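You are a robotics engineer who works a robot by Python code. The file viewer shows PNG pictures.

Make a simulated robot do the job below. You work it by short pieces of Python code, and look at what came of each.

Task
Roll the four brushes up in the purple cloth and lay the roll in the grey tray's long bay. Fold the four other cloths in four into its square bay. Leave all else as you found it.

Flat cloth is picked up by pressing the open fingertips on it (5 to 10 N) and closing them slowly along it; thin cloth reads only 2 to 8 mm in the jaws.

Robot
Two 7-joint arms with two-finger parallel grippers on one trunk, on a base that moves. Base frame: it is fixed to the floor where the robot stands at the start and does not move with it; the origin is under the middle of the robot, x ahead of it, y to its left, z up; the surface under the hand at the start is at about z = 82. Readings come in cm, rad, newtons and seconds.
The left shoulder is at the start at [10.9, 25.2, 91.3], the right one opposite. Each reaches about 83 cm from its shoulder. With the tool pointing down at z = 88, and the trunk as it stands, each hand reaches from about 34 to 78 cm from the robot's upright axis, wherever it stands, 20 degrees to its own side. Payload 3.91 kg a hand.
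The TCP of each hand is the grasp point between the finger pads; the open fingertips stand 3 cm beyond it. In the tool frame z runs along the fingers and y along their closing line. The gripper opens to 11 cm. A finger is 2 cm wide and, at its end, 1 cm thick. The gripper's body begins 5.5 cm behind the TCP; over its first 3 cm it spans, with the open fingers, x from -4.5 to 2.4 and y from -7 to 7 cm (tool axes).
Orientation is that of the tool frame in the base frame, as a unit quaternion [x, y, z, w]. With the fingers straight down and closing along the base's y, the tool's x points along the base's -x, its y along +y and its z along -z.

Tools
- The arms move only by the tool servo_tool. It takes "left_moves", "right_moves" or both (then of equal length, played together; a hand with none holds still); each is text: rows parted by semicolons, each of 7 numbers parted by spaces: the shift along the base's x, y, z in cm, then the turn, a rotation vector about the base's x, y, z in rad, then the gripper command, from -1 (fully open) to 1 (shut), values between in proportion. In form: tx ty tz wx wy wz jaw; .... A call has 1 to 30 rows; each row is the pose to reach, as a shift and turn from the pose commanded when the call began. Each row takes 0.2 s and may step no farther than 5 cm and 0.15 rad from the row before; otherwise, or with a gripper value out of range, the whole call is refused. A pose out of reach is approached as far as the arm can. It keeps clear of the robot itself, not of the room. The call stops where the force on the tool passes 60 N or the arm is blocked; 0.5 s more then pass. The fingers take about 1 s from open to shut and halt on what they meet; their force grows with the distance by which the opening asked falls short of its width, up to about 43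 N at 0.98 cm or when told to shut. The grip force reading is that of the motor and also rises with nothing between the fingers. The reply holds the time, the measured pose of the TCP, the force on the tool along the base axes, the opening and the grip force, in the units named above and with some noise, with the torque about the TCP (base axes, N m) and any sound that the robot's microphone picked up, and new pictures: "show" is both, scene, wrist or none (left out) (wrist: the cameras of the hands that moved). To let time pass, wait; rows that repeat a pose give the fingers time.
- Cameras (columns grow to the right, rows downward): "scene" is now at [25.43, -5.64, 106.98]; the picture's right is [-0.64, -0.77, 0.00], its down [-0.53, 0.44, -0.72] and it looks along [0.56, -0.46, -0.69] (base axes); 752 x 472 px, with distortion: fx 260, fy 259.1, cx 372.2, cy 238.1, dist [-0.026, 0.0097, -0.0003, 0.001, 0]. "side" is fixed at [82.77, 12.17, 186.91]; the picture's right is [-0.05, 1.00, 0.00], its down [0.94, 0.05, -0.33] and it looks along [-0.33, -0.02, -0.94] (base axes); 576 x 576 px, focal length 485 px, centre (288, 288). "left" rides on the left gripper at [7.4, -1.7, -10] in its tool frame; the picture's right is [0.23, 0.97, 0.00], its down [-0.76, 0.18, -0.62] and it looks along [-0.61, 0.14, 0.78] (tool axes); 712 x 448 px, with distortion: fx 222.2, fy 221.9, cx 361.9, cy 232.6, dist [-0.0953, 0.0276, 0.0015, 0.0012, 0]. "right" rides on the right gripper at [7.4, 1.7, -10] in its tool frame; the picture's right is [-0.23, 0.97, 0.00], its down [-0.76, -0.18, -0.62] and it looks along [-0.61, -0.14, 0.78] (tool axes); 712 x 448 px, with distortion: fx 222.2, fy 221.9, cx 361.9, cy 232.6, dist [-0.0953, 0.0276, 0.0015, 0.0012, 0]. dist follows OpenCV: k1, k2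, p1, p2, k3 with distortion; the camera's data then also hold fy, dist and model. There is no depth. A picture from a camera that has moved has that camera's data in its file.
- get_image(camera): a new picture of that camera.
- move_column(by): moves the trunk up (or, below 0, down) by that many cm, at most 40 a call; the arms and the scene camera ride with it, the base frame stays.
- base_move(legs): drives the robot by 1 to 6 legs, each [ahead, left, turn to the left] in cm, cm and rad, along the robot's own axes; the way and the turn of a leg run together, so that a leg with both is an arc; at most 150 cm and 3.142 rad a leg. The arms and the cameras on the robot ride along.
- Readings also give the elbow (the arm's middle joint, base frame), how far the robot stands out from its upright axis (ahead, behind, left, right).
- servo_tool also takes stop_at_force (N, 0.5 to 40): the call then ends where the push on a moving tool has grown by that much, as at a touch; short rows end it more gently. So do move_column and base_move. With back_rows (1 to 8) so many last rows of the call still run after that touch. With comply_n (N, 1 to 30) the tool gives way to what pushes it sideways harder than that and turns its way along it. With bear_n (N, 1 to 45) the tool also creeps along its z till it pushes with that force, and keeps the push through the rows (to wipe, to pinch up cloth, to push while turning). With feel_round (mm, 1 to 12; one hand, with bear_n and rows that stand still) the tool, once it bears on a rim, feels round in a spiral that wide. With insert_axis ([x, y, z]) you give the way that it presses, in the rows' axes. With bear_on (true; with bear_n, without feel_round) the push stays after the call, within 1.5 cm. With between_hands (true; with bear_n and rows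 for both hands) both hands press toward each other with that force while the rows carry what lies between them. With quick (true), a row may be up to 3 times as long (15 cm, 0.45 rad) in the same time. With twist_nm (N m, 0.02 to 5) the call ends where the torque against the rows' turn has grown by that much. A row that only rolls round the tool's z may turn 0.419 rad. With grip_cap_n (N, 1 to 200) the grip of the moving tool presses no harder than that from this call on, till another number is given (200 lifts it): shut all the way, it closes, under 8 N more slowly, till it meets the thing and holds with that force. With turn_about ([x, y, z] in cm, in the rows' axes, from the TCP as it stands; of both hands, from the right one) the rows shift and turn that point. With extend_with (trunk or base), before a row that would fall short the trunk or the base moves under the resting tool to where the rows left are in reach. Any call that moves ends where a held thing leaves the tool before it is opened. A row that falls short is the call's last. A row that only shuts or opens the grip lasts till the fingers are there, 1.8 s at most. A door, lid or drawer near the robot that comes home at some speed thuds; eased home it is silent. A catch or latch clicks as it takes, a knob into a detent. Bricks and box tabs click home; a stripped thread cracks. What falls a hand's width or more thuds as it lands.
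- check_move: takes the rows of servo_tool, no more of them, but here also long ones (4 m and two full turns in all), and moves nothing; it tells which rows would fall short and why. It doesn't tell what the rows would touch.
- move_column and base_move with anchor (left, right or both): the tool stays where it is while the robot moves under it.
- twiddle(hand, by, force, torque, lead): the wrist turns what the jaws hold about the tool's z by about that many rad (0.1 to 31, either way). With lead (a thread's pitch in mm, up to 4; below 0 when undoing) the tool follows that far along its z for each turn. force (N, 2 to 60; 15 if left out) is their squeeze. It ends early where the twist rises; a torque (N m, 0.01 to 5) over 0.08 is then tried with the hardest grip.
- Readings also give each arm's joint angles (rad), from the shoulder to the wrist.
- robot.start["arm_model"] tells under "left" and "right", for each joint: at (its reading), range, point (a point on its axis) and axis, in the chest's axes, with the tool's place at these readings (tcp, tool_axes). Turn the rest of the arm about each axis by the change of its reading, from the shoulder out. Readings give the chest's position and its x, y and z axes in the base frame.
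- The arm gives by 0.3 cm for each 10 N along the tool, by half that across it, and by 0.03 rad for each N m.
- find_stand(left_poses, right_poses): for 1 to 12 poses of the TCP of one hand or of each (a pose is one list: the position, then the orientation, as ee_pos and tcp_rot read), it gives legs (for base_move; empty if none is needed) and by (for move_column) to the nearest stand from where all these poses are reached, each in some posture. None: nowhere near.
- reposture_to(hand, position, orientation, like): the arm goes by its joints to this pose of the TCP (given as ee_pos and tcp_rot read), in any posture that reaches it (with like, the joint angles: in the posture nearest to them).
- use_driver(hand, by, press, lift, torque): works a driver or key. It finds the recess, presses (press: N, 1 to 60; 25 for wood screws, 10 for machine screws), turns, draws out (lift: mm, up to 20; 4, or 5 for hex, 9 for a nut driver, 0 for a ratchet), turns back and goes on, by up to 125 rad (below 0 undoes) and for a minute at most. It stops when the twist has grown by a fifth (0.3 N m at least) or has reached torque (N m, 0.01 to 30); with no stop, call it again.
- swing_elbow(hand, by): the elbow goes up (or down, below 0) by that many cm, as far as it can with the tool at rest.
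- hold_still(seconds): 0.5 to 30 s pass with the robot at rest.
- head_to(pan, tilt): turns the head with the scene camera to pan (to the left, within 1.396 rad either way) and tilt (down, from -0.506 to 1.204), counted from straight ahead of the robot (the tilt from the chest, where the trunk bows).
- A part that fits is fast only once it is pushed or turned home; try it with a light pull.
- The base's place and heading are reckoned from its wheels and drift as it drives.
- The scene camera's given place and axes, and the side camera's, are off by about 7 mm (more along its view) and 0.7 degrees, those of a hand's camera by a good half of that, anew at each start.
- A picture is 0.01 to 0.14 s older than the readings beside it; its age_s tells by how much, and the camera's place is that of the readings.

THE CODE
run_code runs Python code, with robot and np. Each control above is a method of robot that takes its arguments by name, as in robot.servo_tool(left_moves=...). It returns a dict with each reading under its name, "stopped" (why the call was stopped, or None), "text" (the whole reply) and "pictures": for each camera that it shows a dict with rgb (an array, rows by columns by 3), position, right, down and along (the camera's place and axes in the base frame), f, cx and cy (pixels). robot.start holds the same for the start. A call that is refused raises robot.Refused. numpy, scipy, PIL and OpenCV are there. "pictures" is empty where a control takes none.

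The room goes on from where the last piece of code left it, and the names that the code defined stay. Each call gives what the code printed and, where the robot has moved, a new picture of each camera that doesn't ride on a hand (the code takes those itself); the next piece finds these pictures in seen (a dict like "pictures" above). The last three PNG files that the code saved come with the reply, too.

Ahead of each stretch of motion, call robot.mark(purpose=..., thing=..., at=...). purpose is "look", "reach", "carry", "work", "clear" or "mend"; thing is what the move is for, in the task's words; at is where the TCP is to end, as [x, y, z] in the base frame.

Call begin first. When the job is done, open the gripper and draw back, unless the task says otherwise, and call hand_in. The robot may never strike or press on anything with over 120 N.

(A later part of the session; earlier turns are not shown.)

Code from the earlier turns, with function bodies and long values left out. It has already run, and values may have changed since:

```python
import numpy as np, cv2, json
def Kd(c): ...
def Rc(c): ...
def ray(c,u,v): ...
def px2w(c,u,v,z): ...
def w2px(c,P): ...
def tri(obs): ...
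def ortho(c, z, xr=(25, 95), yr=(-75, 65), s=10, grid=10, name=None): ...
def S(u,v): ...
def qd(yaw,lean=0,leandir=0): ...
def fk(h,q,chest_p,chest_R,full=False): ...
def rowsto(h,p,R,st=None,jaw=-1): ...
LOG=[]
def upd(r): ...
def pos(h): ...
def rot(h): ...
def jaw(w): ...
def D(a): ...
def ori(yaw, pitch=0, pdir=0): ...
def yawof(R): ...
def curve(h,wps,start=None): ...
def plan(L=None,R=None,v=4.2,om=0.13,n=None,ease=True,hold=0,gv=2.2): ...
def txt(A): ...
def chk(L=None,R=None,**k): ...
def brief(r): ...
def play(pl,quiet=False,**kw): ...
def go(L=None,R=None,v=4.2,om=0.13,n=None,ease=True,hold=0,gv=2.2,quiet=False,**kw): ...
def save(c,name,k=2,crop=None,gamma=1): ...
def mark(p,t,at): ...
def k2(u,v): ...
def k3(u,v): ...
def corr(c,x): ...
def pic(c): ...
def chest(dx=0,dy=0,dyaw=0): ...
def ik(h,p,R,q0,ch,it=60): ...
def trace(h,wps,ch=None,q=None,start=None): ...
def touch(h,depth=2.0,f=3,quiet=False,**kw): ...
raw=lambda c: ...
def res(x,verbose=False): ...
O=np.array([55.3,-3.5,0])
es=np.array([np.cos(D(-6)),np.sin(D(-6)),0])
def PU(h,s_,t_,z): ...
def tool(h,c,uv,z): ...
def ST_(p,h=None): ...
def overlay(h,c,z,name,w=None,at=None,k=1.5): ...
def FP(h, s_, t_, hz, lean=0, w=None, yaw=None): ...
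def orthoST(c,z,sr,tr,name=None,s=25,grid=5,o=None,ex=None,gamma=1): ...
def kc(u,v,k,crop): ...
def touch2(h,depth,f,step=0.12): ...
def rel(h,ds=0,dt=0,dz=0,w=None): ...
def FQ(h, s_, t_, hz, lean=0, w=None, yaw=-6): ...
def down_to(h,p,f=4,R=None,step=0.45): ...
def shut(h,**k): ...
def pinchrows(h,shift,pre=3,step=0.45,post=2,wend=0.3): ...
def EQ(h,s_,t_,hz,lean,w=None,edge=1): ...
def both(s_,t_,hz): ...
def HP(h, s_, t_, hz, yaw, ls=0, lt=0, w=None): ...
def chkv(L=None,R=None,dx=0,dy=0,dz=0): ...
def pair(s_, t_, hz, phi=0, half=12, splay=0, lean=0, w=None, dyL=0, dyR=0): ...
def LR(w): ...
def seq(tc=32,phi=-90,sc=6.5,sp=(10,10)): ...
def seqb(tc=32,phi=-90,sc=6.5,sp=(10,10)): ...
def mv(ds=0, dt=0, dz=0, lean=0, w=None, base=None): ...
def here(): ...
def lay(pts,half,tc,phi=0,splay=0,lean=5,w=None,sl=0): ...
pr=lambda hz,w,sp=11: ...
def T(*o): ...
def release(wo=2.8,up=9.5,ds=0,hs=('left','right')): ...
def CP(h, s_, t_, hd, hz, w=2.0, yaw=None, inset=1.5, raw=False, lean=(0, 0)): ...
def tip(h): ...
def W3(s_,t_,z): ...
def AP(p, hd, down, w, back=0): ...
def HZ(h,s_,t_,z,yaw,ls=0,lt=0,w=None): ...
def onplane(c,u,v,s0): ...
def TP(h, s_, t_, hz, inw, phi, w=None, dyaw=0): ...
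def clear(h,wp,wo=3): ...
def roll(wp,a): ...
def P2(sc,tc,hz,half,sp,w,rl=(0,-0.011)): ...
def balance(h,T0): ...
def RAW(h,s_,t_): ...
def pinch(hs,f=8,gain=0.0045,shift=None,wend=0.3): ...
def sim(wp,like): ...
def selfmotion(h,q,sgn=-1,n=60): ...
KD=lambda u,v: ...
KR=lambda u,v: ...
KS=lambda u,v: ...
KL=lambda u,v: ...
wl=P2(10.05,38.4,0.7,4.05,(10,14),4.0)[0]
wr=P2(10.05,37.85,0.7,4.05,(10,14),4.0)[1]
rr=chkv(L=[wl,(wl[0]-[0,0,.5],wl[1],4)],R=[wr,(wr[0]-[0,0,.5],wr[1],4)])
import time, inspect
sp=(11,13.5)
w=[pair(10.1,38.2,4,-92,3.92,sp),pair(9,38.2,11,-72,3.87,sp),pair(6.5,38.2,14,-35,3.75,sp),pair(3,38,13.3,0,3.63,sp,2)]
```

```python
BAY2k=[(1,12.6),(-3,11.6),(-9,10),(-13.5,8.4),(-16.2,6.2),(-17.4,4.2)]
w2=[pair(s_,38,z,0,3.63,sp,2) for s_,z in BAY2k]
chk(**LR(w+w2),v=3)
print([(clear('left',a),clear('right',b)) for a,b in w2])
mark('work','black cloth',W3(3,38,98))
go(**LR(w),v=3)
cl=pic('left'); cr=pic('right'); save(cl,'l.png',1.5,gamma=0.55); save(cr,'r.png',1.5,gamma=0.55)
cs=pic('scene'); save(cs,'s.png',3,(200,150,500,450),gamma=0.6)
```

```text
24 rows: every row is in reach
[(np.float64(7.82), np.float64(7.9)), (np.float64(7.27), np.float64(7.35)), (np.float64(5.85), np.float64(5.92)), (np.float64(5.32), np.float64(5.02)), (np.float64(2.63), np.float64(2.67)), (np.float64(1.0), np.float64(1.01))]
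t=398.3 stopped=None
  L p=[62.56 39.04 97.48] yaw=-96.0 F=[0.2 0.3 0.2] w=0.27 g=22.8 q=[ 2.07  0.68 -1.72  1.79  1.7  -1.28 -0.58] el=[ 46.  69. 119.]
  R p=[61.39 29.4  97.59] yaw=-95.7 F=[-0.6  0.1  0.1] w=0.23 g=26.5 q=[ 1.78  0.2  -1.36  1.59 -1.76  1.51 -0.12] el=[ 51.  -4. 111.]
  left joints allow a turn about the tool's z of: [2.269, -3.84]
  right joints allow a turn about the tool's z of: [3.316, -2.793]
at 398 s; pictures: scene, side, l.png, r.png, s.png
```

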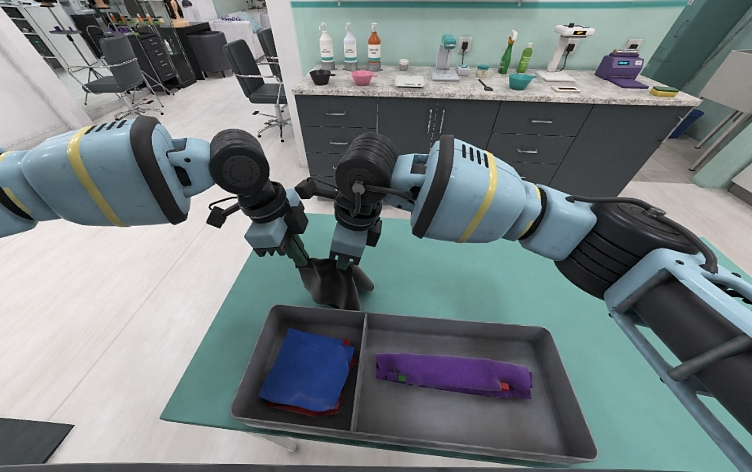

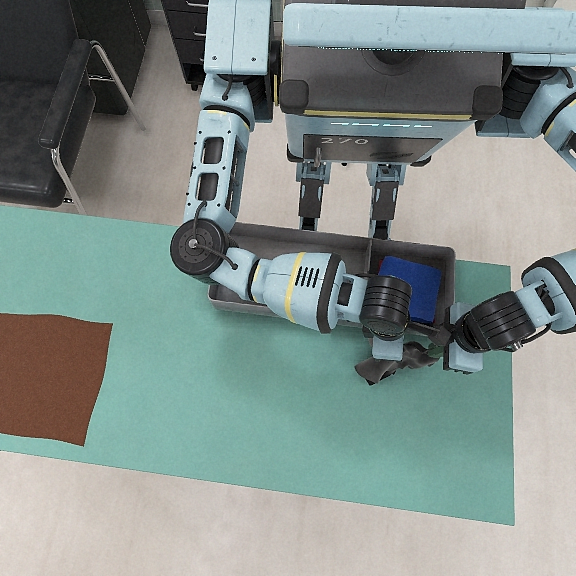

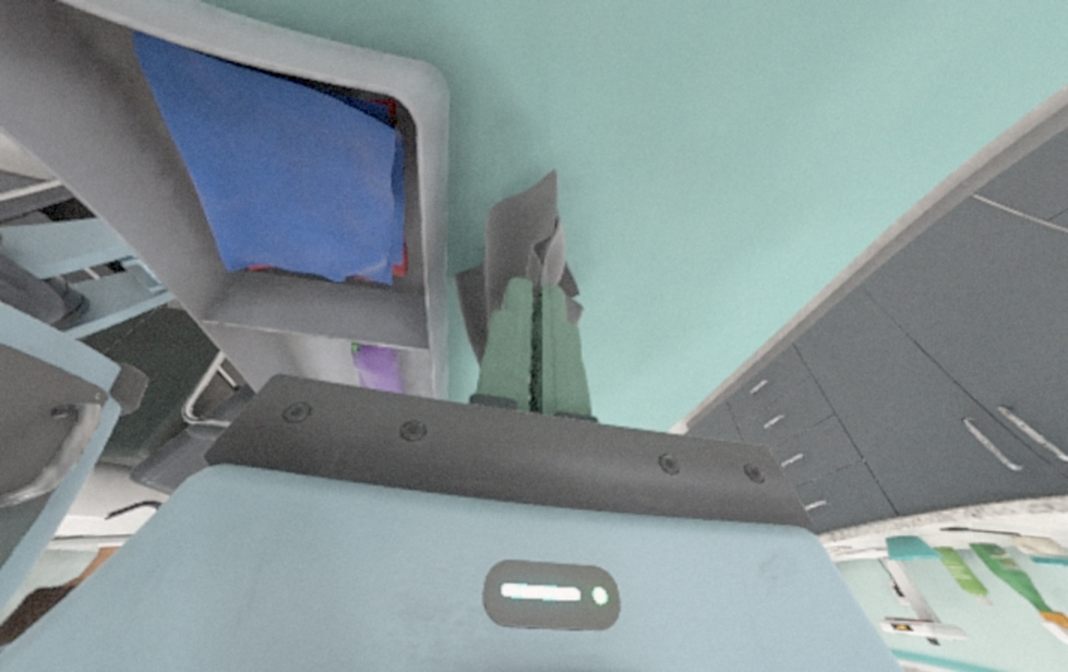

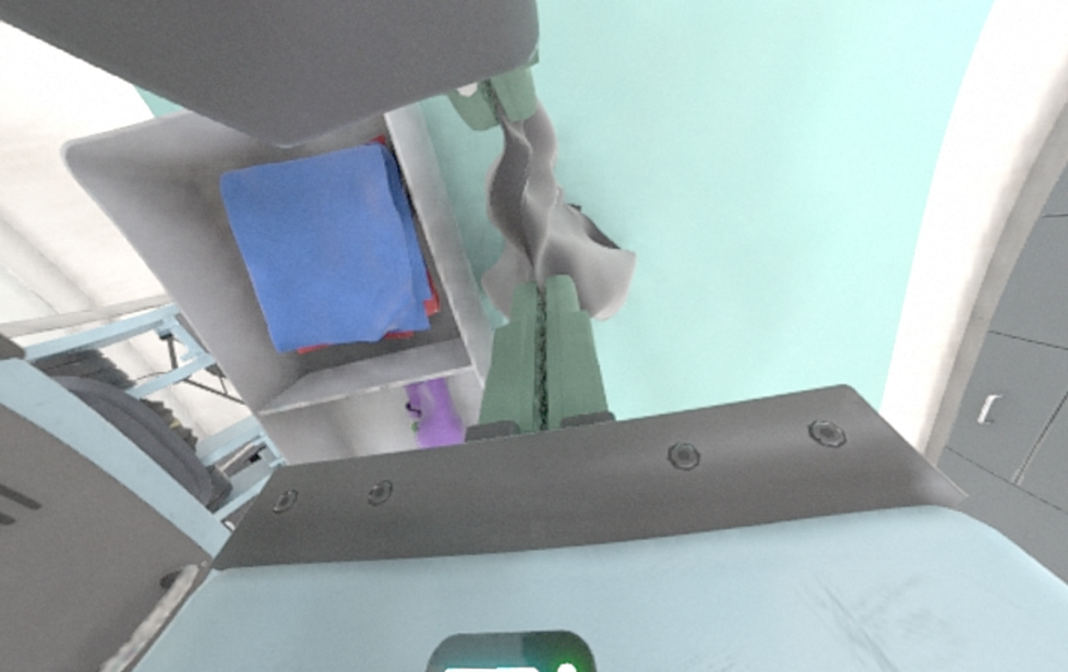

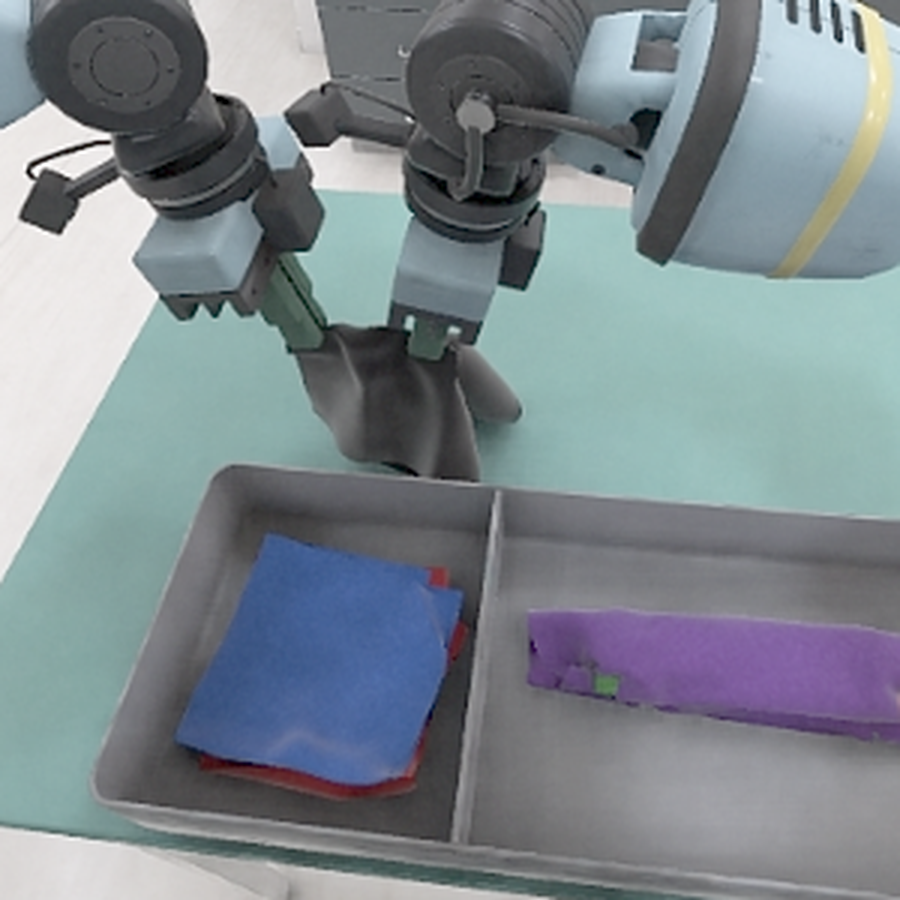

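```python
c=pic('side')
orthoST(c,84,(-25,15),(20,55),'a.png',s=22,gamma=0.6)
orthoST(cs,84,(-25,15),(20,55),'b.png',s=22,gamma=0.6)
print(ST_(tip('left'),'left'),ST_(tip('right'),'right'))
save(c,'c.png',6,(330,320,480,410),gamma=0.6)
```

```text
[ 3.   41.69 94.54] [ 3.06 34.31 94.67]
at 398 s; pictures: a.png, b.png, c.png
```

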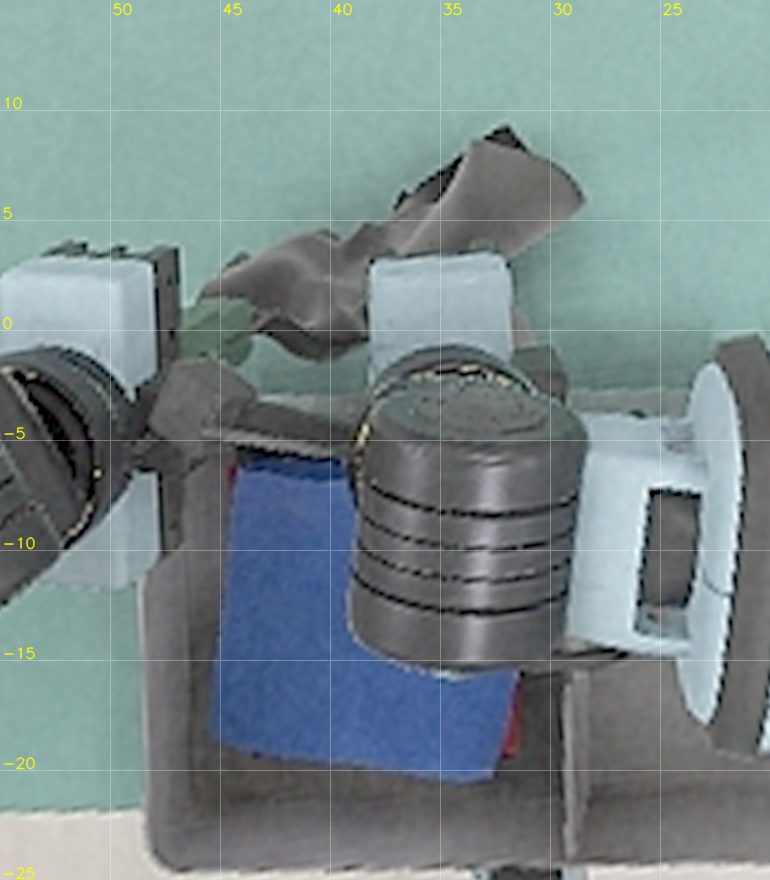

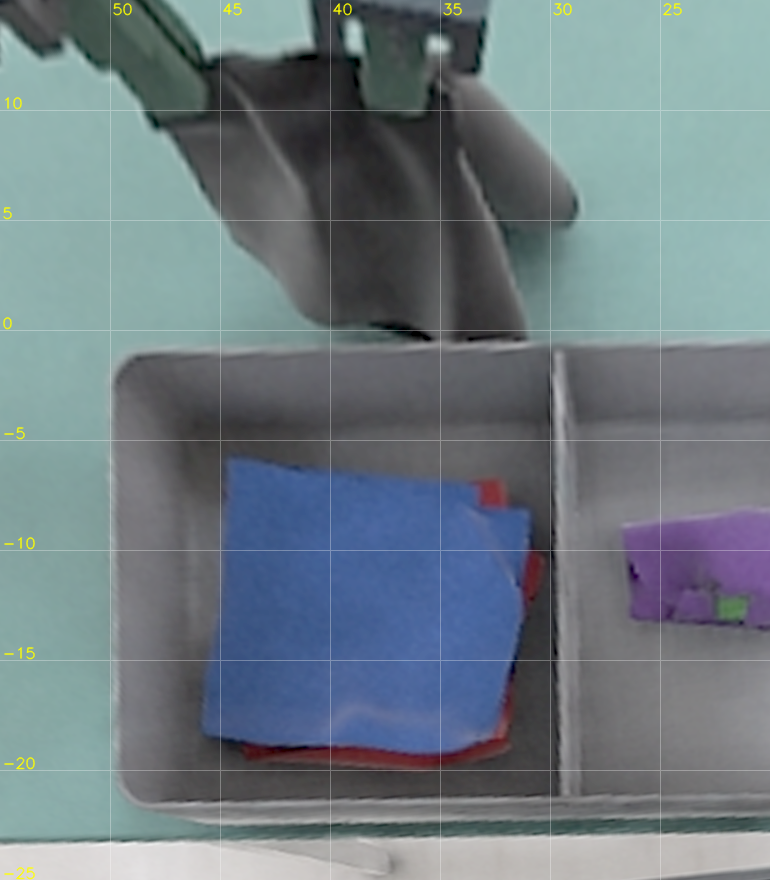

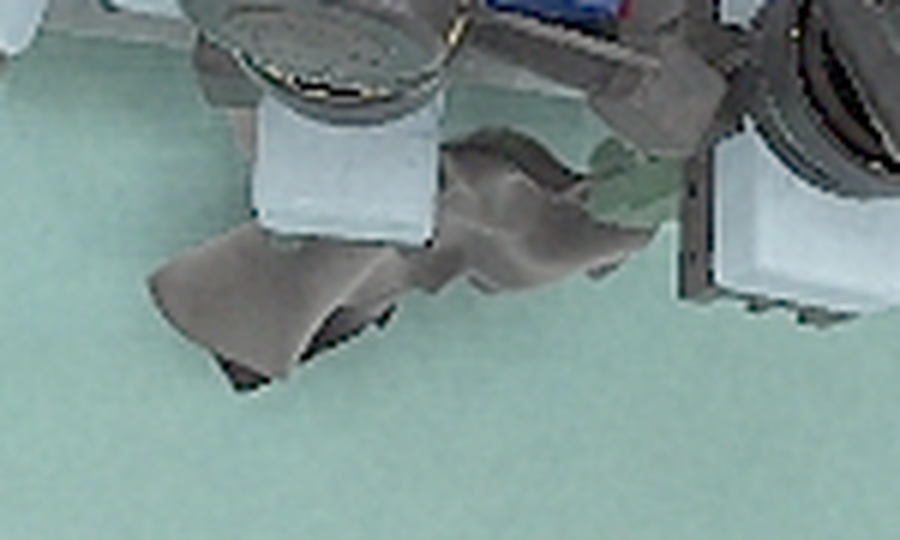

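```python
BAY2k=[(1,12.6),(-3,11.5),(-9,9.8),(-13.5,8.2),(-16.2,6.0),(-17.3,4.1)]
tcs=[38.6,38.9,38.9,38.8,38.6,38.5]
w2=[pair(s_,tc_,z,0,3.68,sp,2) for (s_,z),tc_ in zip(BAY2k,tcs)]
print([(clear('left',a),clear('right',b)) for a,b in w2])
r=chk(**LR(w2),v=1.8)
if 'every row' in r['text'] and min(min(clear('left',a),clear('right',b)) for a,b in w2)>0.7:
    mark('carry','black cloth',W3(-17.3,38.5,88.8))
    go(**LR(w2),v=1.8,stop_at_force=None) if False else go(**LR(w2),v=1.8)
    cl=pic('left'); cr=pic('right'); save(cl,'l.png',1.5,gamma=0.55); save(cr,'r.png',1.5,gamma=0.55)
    c=pic('side'); orthoST(c,84,(-25,15),(20,55),'a.png',s=22,gamma=0.6)
```

```text
[(np.float64(7.82), np.float64(7.9)), (np.float64(7.18), np.float64(7.26)), (np.float64(5.66), np.float64(5.74)), (np.float64(4.58), np.float64(5.43)), (np.float64(2.53), np.float64(2.57)), (np.float64(1.1), np.float64(1.11))]
15 rows: every row is in reach
t=401.8 stopped=None
  L p=[42.44 41.61 88.65] yaw=-96.7 F=[0.4 0.  0.7] w=0.27 g=23.5 q=[ 1.91  0.93 -1.91  2.48  1.22 -1.18 -0.09] el=[ 40.  75. 114.]
  R p=[41.12 32.01 88.75] yaw=-95.3 F=[-0.4 -0.1  0.1] w=0.23 g=26.6 q=[ 1.59  0.14 -1.59  2.11 -2.08  1.51  0.48] el=[ 49.  -2. 104.]
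  left joints allow a turn about the tool's z of: [3.142, -3.142]
  right joints allow a turn about the tool's z of: [2.967, -3.84]
at 402 s; pictures: scene, side, l.png, r.png, a.png
```

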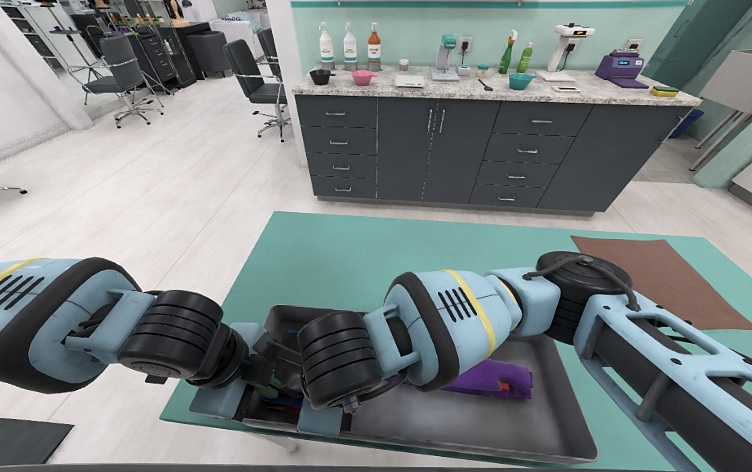

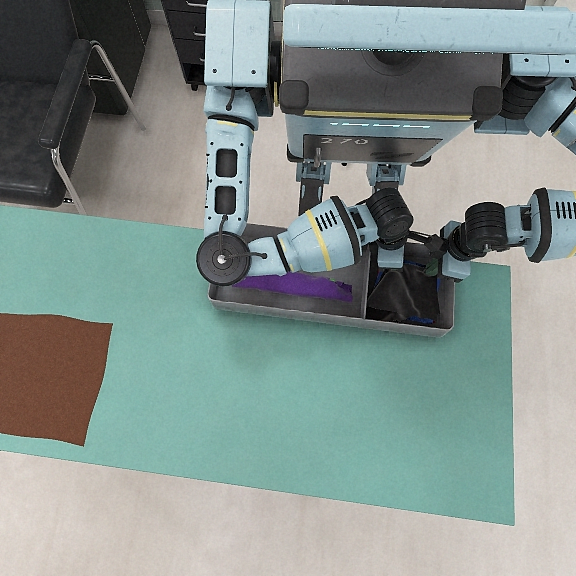

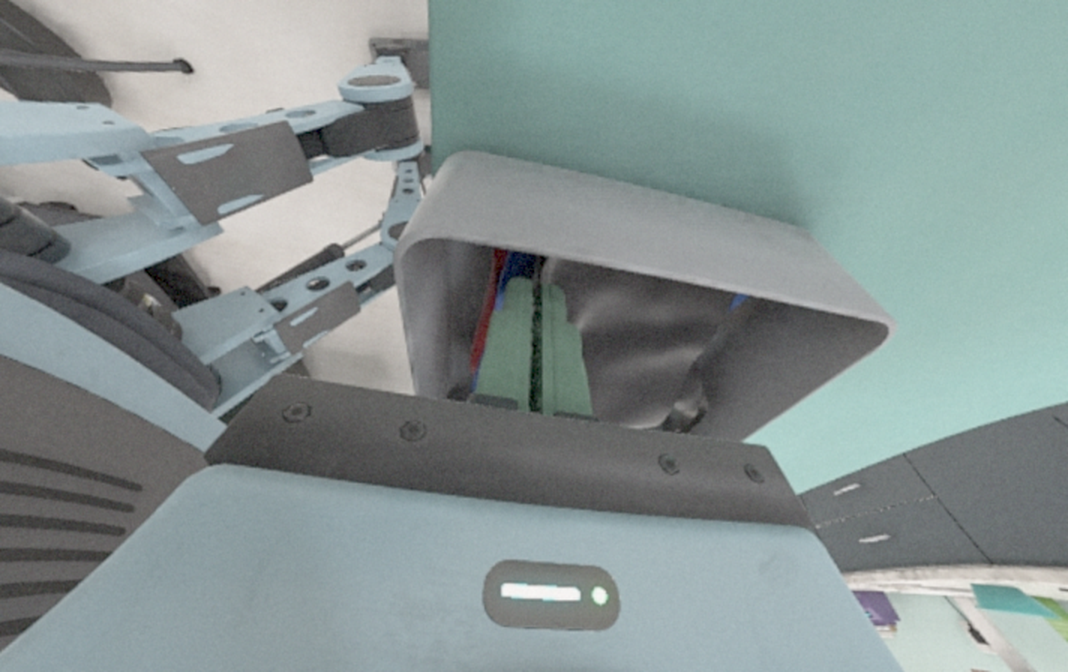

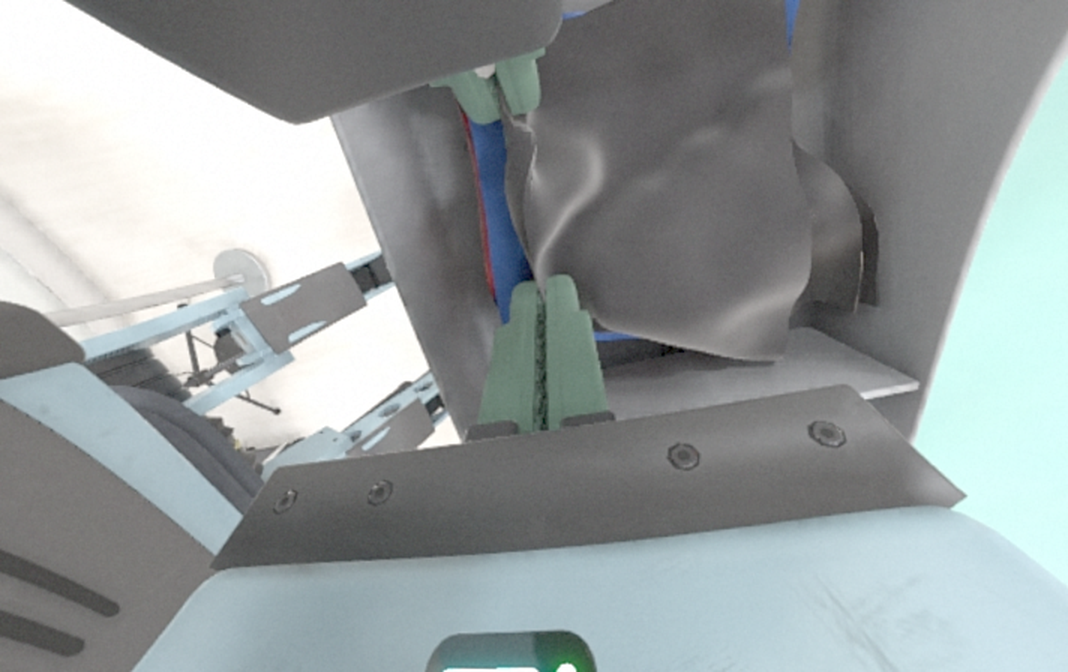

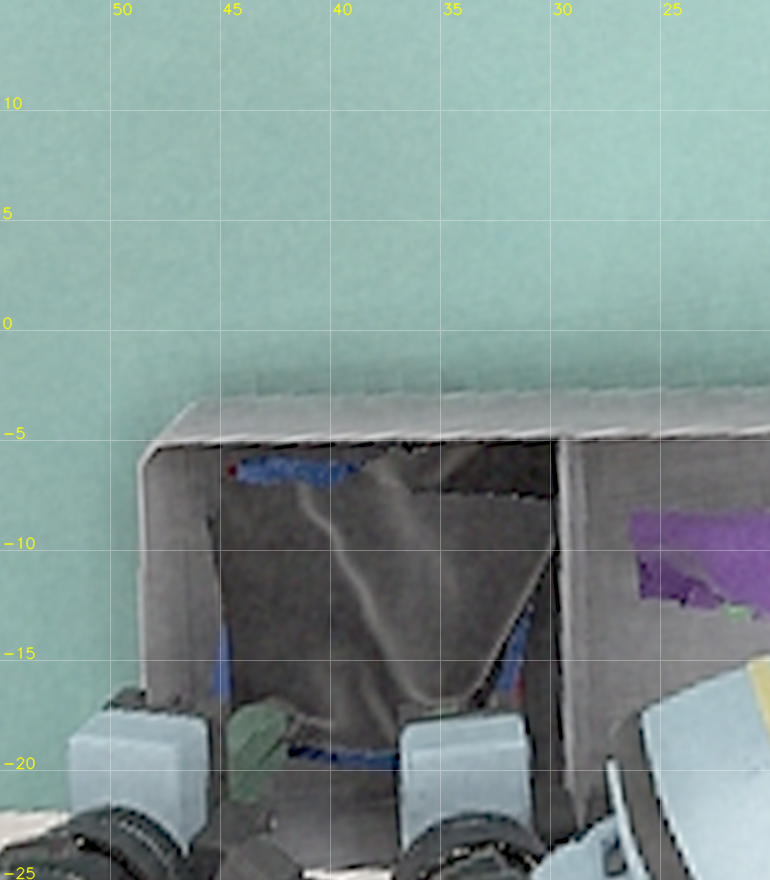

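```python
def onS(c,u,v,s0):
    o,w=ray(c,u,v); k=(s0-(o-O)@es)/(w@es); return ST_(o+k*w)
for uv in[(877,302),(860,310),(872,225),(812,300),(795,145),(783,360),(808,328),(915,385)]:
    u,v=np.array(uv)/1.5
    print(uv,onS(cr,u,v,-3.9).round(1),ST_(px2w(cr,u,v,82.3)).round(1),ST_(px2w(cr,u,v,84)).round(1))
save(cr,'r.png',4,(420,40,660,300),gamma=0.55)
save(cl,'l.png',4,(300,130,620,310),gamma=0.5)
```

```text
(877, 302) [-3.9 31.5 86.2] [-0.  29.5 82.3] [-1.7 30.3 84. ]
(860, 310) [-3.9 30.9 85.5] [-0.9 29.2 82.3] [-2.5 30.1 84. ]
(872, 225) [-3.9 34.6 85.3] [-1.1 33.8 82.3] [-2.7 34.2 84. ]
(812, 300) [-3.9 30.4 82.4] [-3.8 30.3 82.3] [-5.1 31.1 84. ]
(795, 145) [-3.9 38.2 80.3] [-5.3 38.2 82.3] [-6.4 38.2 84. ]
(783, 360) [-3.9 25.7 80.5] [-5.1 26.9 82.3] [-6.3 28.  84. ]
(808, 328) [-3.9 28.7 82.4] [-3.8 28.7 82.3] [-5.1 29.6 84. ]
(915, 385) [-3.9 28.7 88.5] [ 3.6 23.2 82.3] [ 1.5 24.7 84. ]
at 402 s; pictures: r.png, l.png
```

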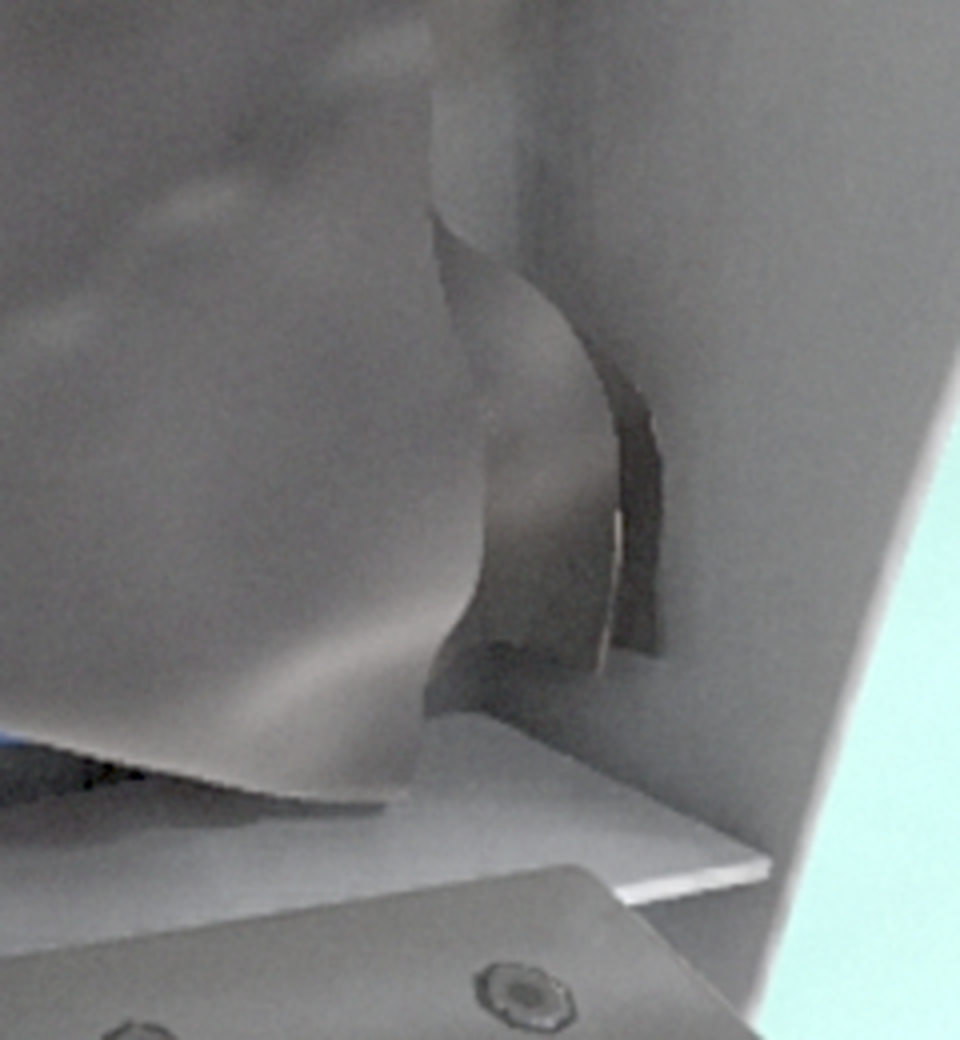

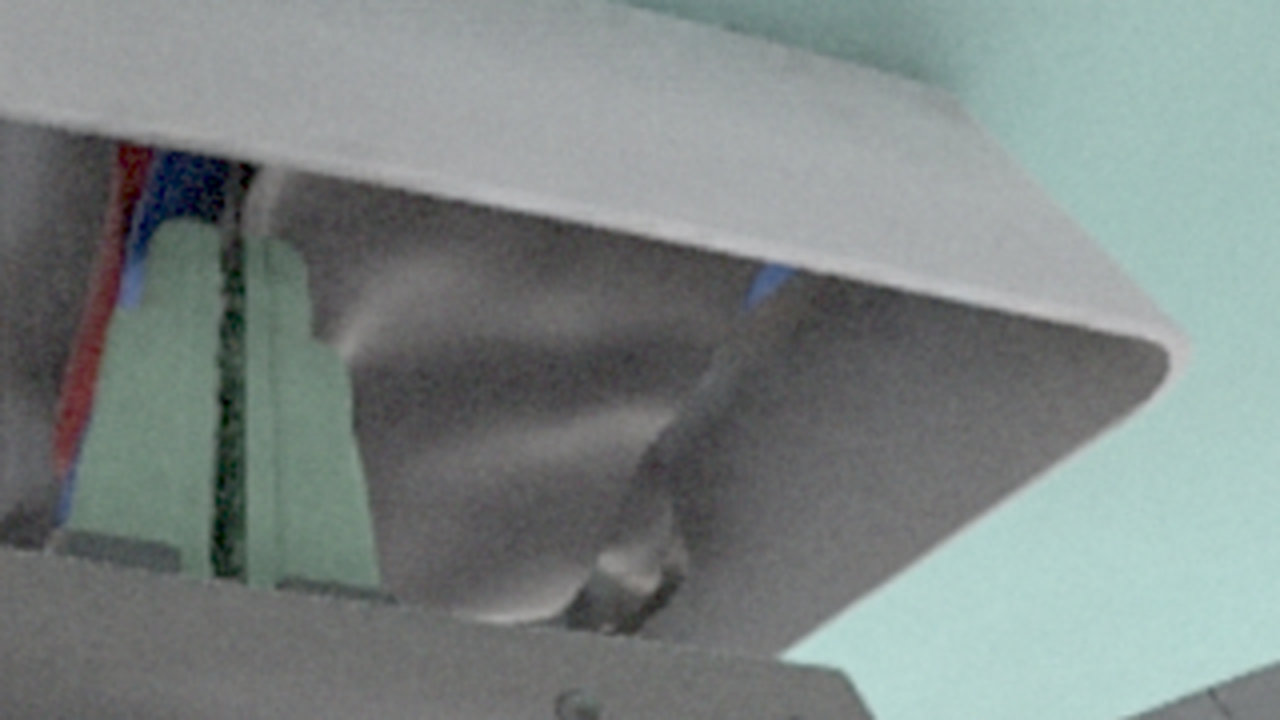

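```python
for a,b in[((690,570),(872,225)),((672,500),(835,165)),((650,570),(862,240))]:
    p,e=tri([(cl,300+a[0]/4,130+a[1]/4),(cr,b[0]/1.5,b[1]/1.5)]); print(ST_(p).round(1),e)
for s_,ln in[(-19.3,-6),(-19.6,-8),(-19.8,-8)]:
    a,b=pair(s_,38.6,3.9,0,3.68,sp,ln); print(s_,ln,clear('left',a,0.3),clear('right',b,0.3),clear('left',a,1.6))
    chk(L=[a],R=[b],v=1)
orthoST(cr,84,(-25,0),(26,50),'a.png',s=36,gamma=0.55)
```

```text
[-2.7 34.4 84.4] [0.26, 0.26]
[-4.8 37.1 84.3] [0.08, 0.08]
[-3.2 33.7 84.2] [0.0, 0.0]
-19.3 -6 0.8 0.79 0.15
4 rows: every row is in reach
-19.6 -8 0.58 0.57 0.0
4 rows: every row is in reach
-19.8 -8 0.38 0.37 0.0
4 rows: every row is in reach
at 402 s; pictures: scene, side, a.png
```

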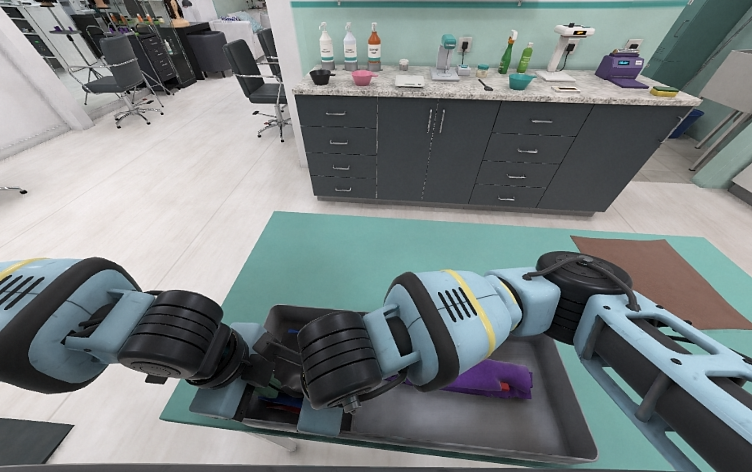

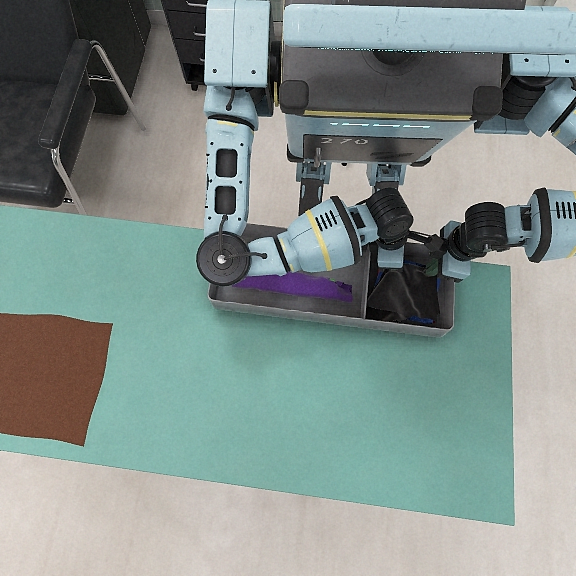

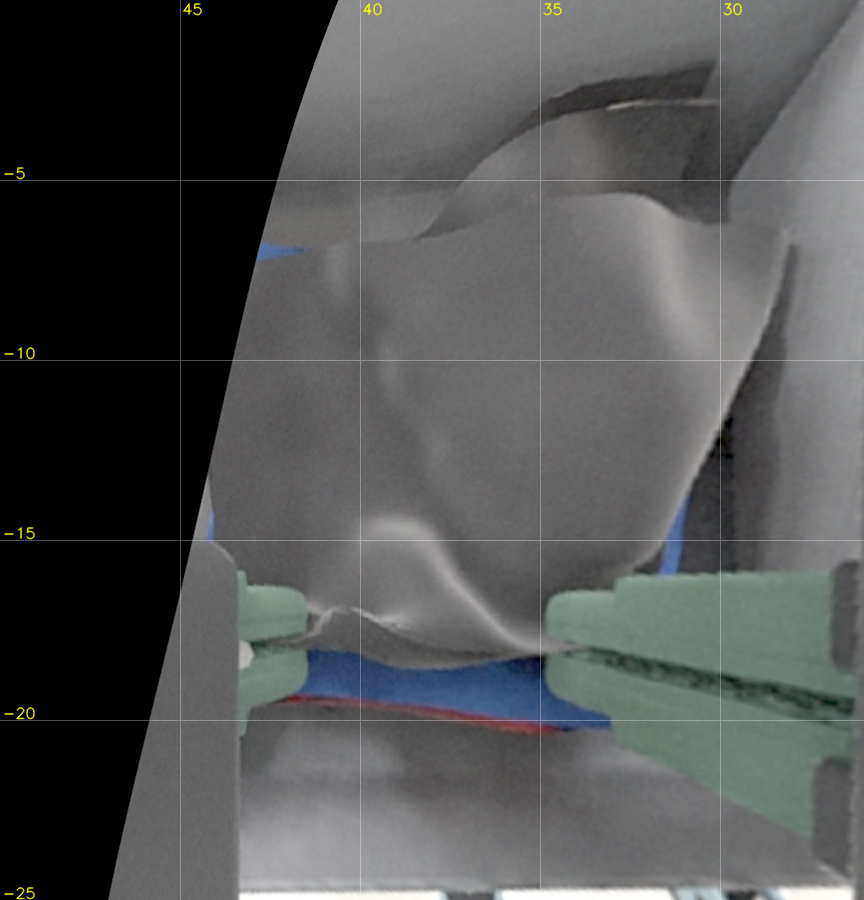

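```python
a,b=pair(-19.25,38.7,3.9,0,3.7,sp,-6)
mark('carry','black cloth',W3(-19.2,38.7,88.6))
go(L=[a],R=[b],v=1.0,om=0.06)
cl=pic('left'); cr=pic('right'); save(cl,'l.png',1.5,gamma=0.55); save(cr,'r.png',1.5,gamma=0.55)
c=pic('side'); orthoST(c,84,(-25,5),(22,52),'a.png',s=28,gamma=0.6)
```

```text
t=403.1 stopped=None
  L p=[40.91 42.   88.53] yaw=-95.0 F=[0.6 0.1 0.5] w=0.27 g=23.9 q=[ 1.93  0.93 -1.92  2.45  1.38 -1.17 -0.14] el=[ 40.  75. 115.]
  R p=[39.71 32.4  88.71] yaw=-97.3 F=[-0.1  0.2 -0.1] w=0.23 g=26.8 q=[ 1.55  0.14 -1.55  2.08 -1.97  1.48  0.45] el=[ 49.  -2. 103.]
  left joints allow a turn about the tool's z of: [2.793, -3.142]
  right joints allow a turn about the tool's z of: [2.793, -3.665]
at 403 s; pictures: scene, side, l.png, r.png, a.png
```

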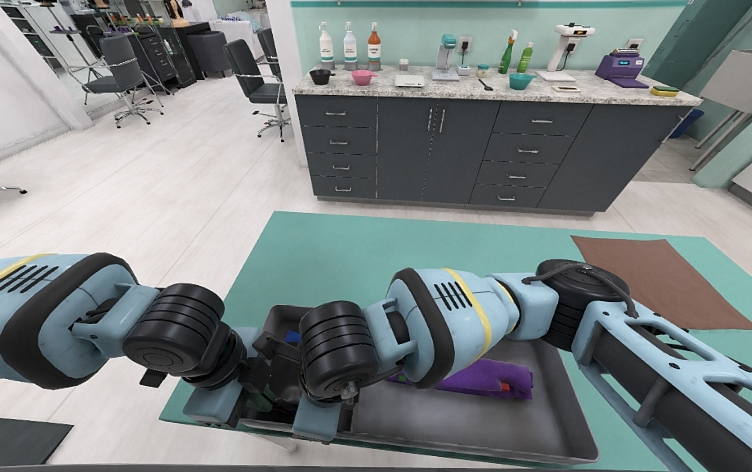

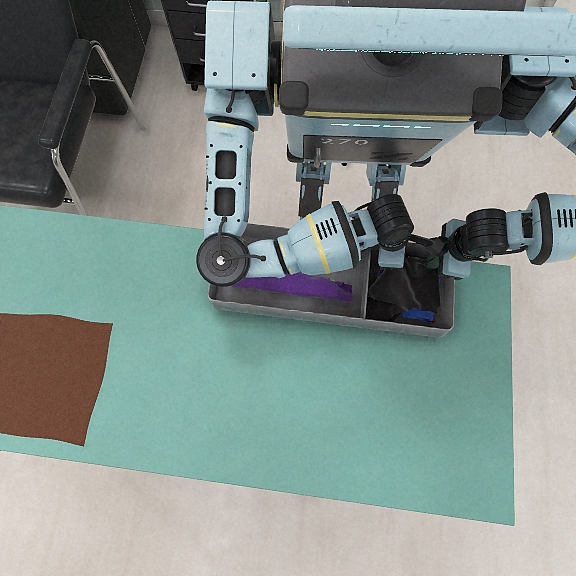

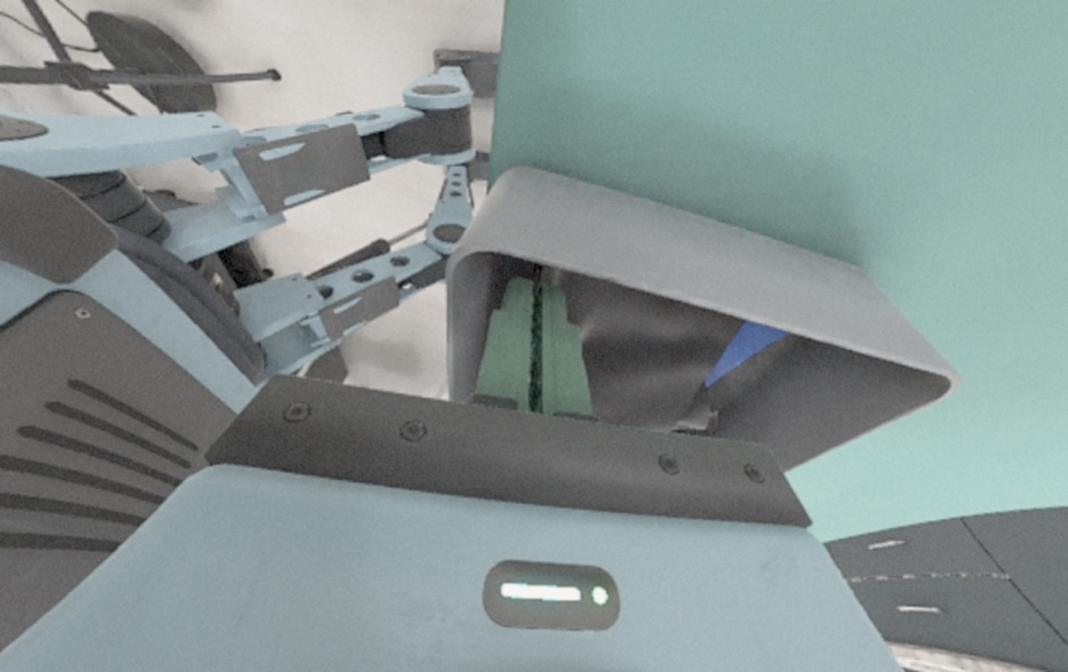

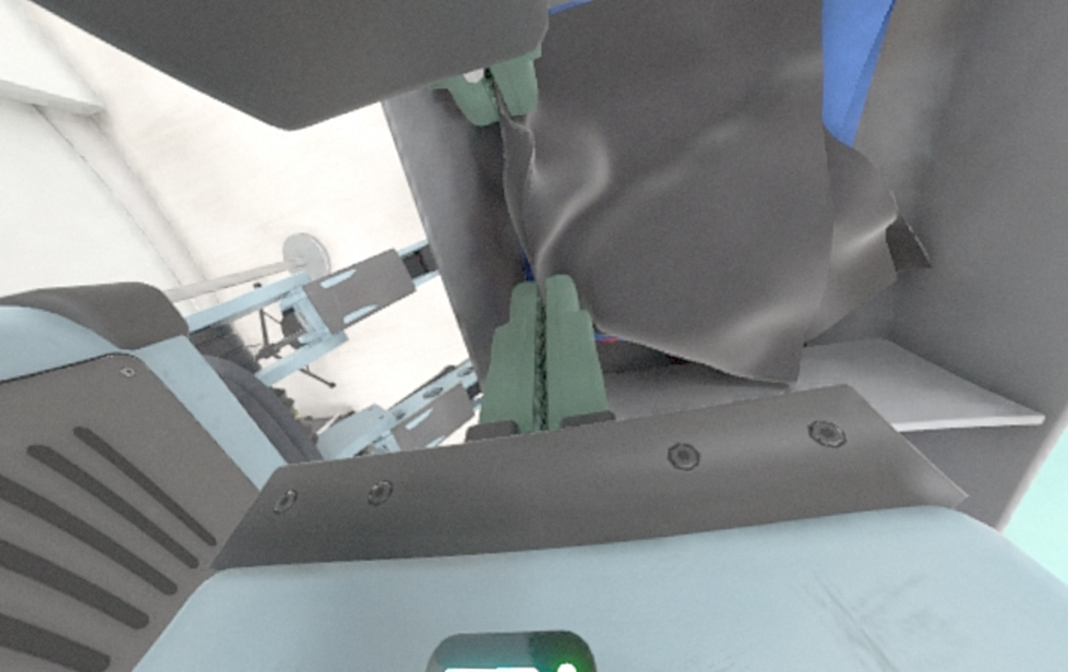

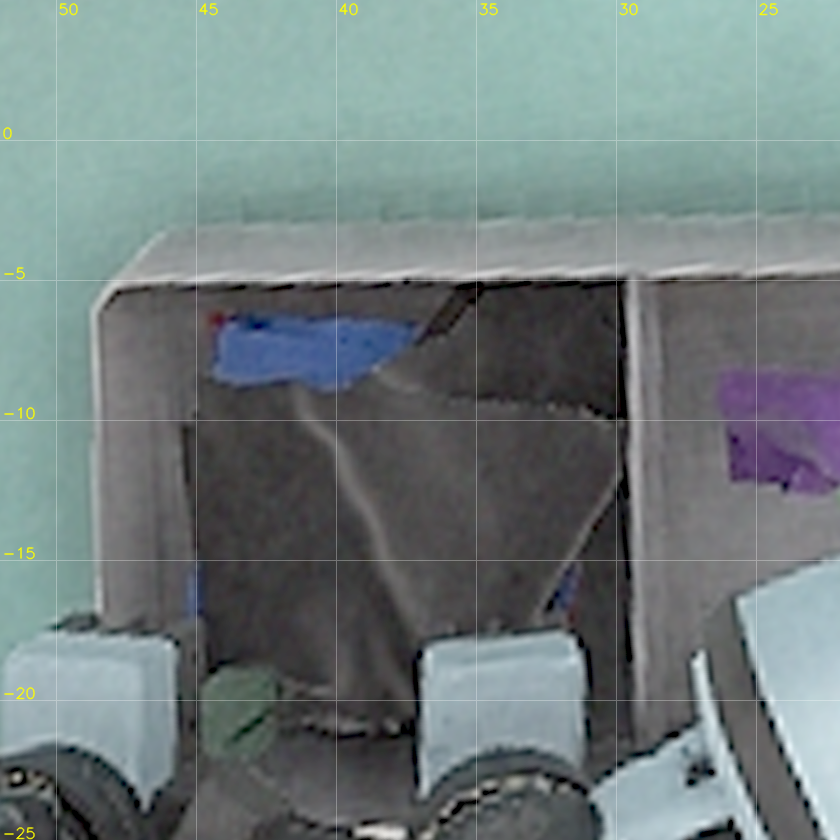

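```python
import re
print(LOG[-1][:1500])
out=[]
for i,tx in enumerate(LOG):
    m=re.findall(r'grip_width[^0-9\-]*([0-9.\-]+)',tx); t_=re.findall(r'time[^0-9]*([0-9.]+)',tx)
    out.append((i,t_[:1],m))
print([ (o[0],o[1],o[2]) for o in out if any(float(x)<0.6 for x in o[2])][-70:])
orthoST(cr,83.5,(-25,0),(26,50),'a.png',s=40,gamma=0.55)
save(cr,'r.png',4,(420,20,660,280),gamma=0.55)
save(pic('side'),'c.png',9,(360,245,460,340),gamma=0.45)
```

```text
time: 403.1
left_ee_pos: [40.91, 42.0, 88.53]
left_tcp_rot: [0.736, 0.668, -0.105, 0.027]
left_wrist_force: [0.6, 0.1, 0.5]
left_torque: [0.03, 0.07, -0.02]
left_grip_width: 0.27
left_grasp_force: 23.9
left_joint angles: [1.929, 0.929, -1.918, 2.452, 1.375, -1.173, -0.145]
left_elbow: [40.1, 75.2, 114.69]
right_ee_pos: [39.71, 32.4, 88.71]
right_tcp_rot: [0.74, 0.66, 0.052, -0.116]
right_wrist_force: [-0.1, 0.2, -0.1]
right_torque: [0.0, -0.09, -0.05]
right_grip_width: 0.23
right_grasp_force: 26.8
right_joint angles: [1.553, 0.141, -1.55, 2.082, -1.97, 1.484, 0.45]
right_elbow: [48.6, -1.9, 103.12]
left joints allow a turn about the tool's z of: [2.793, -3.142]
right joints allow a turn about the tool's z of: [2.793, -3.665]
trunk travel left (down, up): [-43.0, 8.4]
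robot x, y, heading: [12.4, 24.5, 0.003]
stands out: [44.0, 28.0, 57.0, 33.0]
chest position: [16.28, 24.95, 117.68]
chest axes: [[0.917, 0.002, -0.3989], [-0.0021, 1.0, 0.0], [0.3989, 0.0008, 0.917]]
head pan, tilt: [0.0, 0.801]
[(24, ['54.6'], ['0.23', '0.23']), (26, ['58.4'], ['0.46', '0.27']), (27, ['60.7'], ['0.19', '0.27']), (28, ['62.0'], ['0.19', '0.27']), (29, ['63.9'], ['0.19', '0.27']), (30, ['65.9'], ['0.19', '0.27']), (31, ['67.0'], ['0.19', '0.27']), (43, ['94.8'], ['0.0', '2.51']), (44, ['97.8'], ['0.0', '2.51']), (60, ['123.5'], ['0.19', '0.19']), (61, ['126.4'], ['0.19', '0.19']), (65, ['133.3'], ['0.08', '0.15']), (66, ['134.7'], ['0.04', '0.15']), (67, ['137.6'], ['0.04', '0.15']), (68, ['138.9'], ['0.04', '0.15']), (80, ['199.6'], ['0.19', '0.23']), (81, ['201.5'], ['0.15', '0.23']), (82, ['205.7'], ['0.15', '0.23']), (86, ['215.4'], ['0.42', '0.0']), (87, ['216.9'], ['0.42', '4.18']), (88, ['217.9'], ['0.42', '4.18']), (89, ['226.9'], ['0.42', '0.65']), (90, ['231.3'], ['0.42', '0.34']), (91, ['236.0'], ['0.38', '0.34']), (92, ['241.4'], ['0.38', '0.34']), (96, ['255.1'], ['2.77', '0.23']), (97, ['259.8'], ['2.77', '0.23']), (98, ['269.2'], ['3.08', '0.23']), (99, ['272.4'], ['3.08', '0.23']), (100, ['274.4'], ['0.19', '0.23']), (101, ['277.9'], ['0.19', '0.23']), (102, ['282.1'], ['0.19', '0.23']), (103, ['284.5'], ['0.19', '0.23']), (108, ['296.2'], ['0.23', '0.38']), (109, ['299.9'], ['0.23', '0.38']), (110, ['304.2'], ['0.23', '0.38']), (114, ['315.1'], ['2.81', '0.0']), (118, ['329.8'], ['2.81', '0.0']), (119, ['331.4'], ['2.81', '0.0']), (123, ['338.5'], ['2.81', '0.19']), (124, ['344.5'], ['2.81', '0.19']), (125, ['362.0'], ['2.81', '0.19']), (126, ['368.5'], ['3.12', '0.19']), (127, ['370.2'], ['3.12', '0.19']), (128, ['372.2'], ['0.19', '0.19']),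 (129, ['375.9'], ['0.19', '0.19']), (130, ['380.9'], ['0.19', '0.19']), (131, ['383.4'], ['0.19', '0.19']), (136, ['394.6'], ['0.27', '0.23']), (137, ['398.3'], ['0.27', '0.23']), (138, ['401.8'], ['0.27', '0.23']), (139, ['403.1'], ['0.27', '0.23'])]
at 403 s; pictures: a.png, r.png, c.png
```

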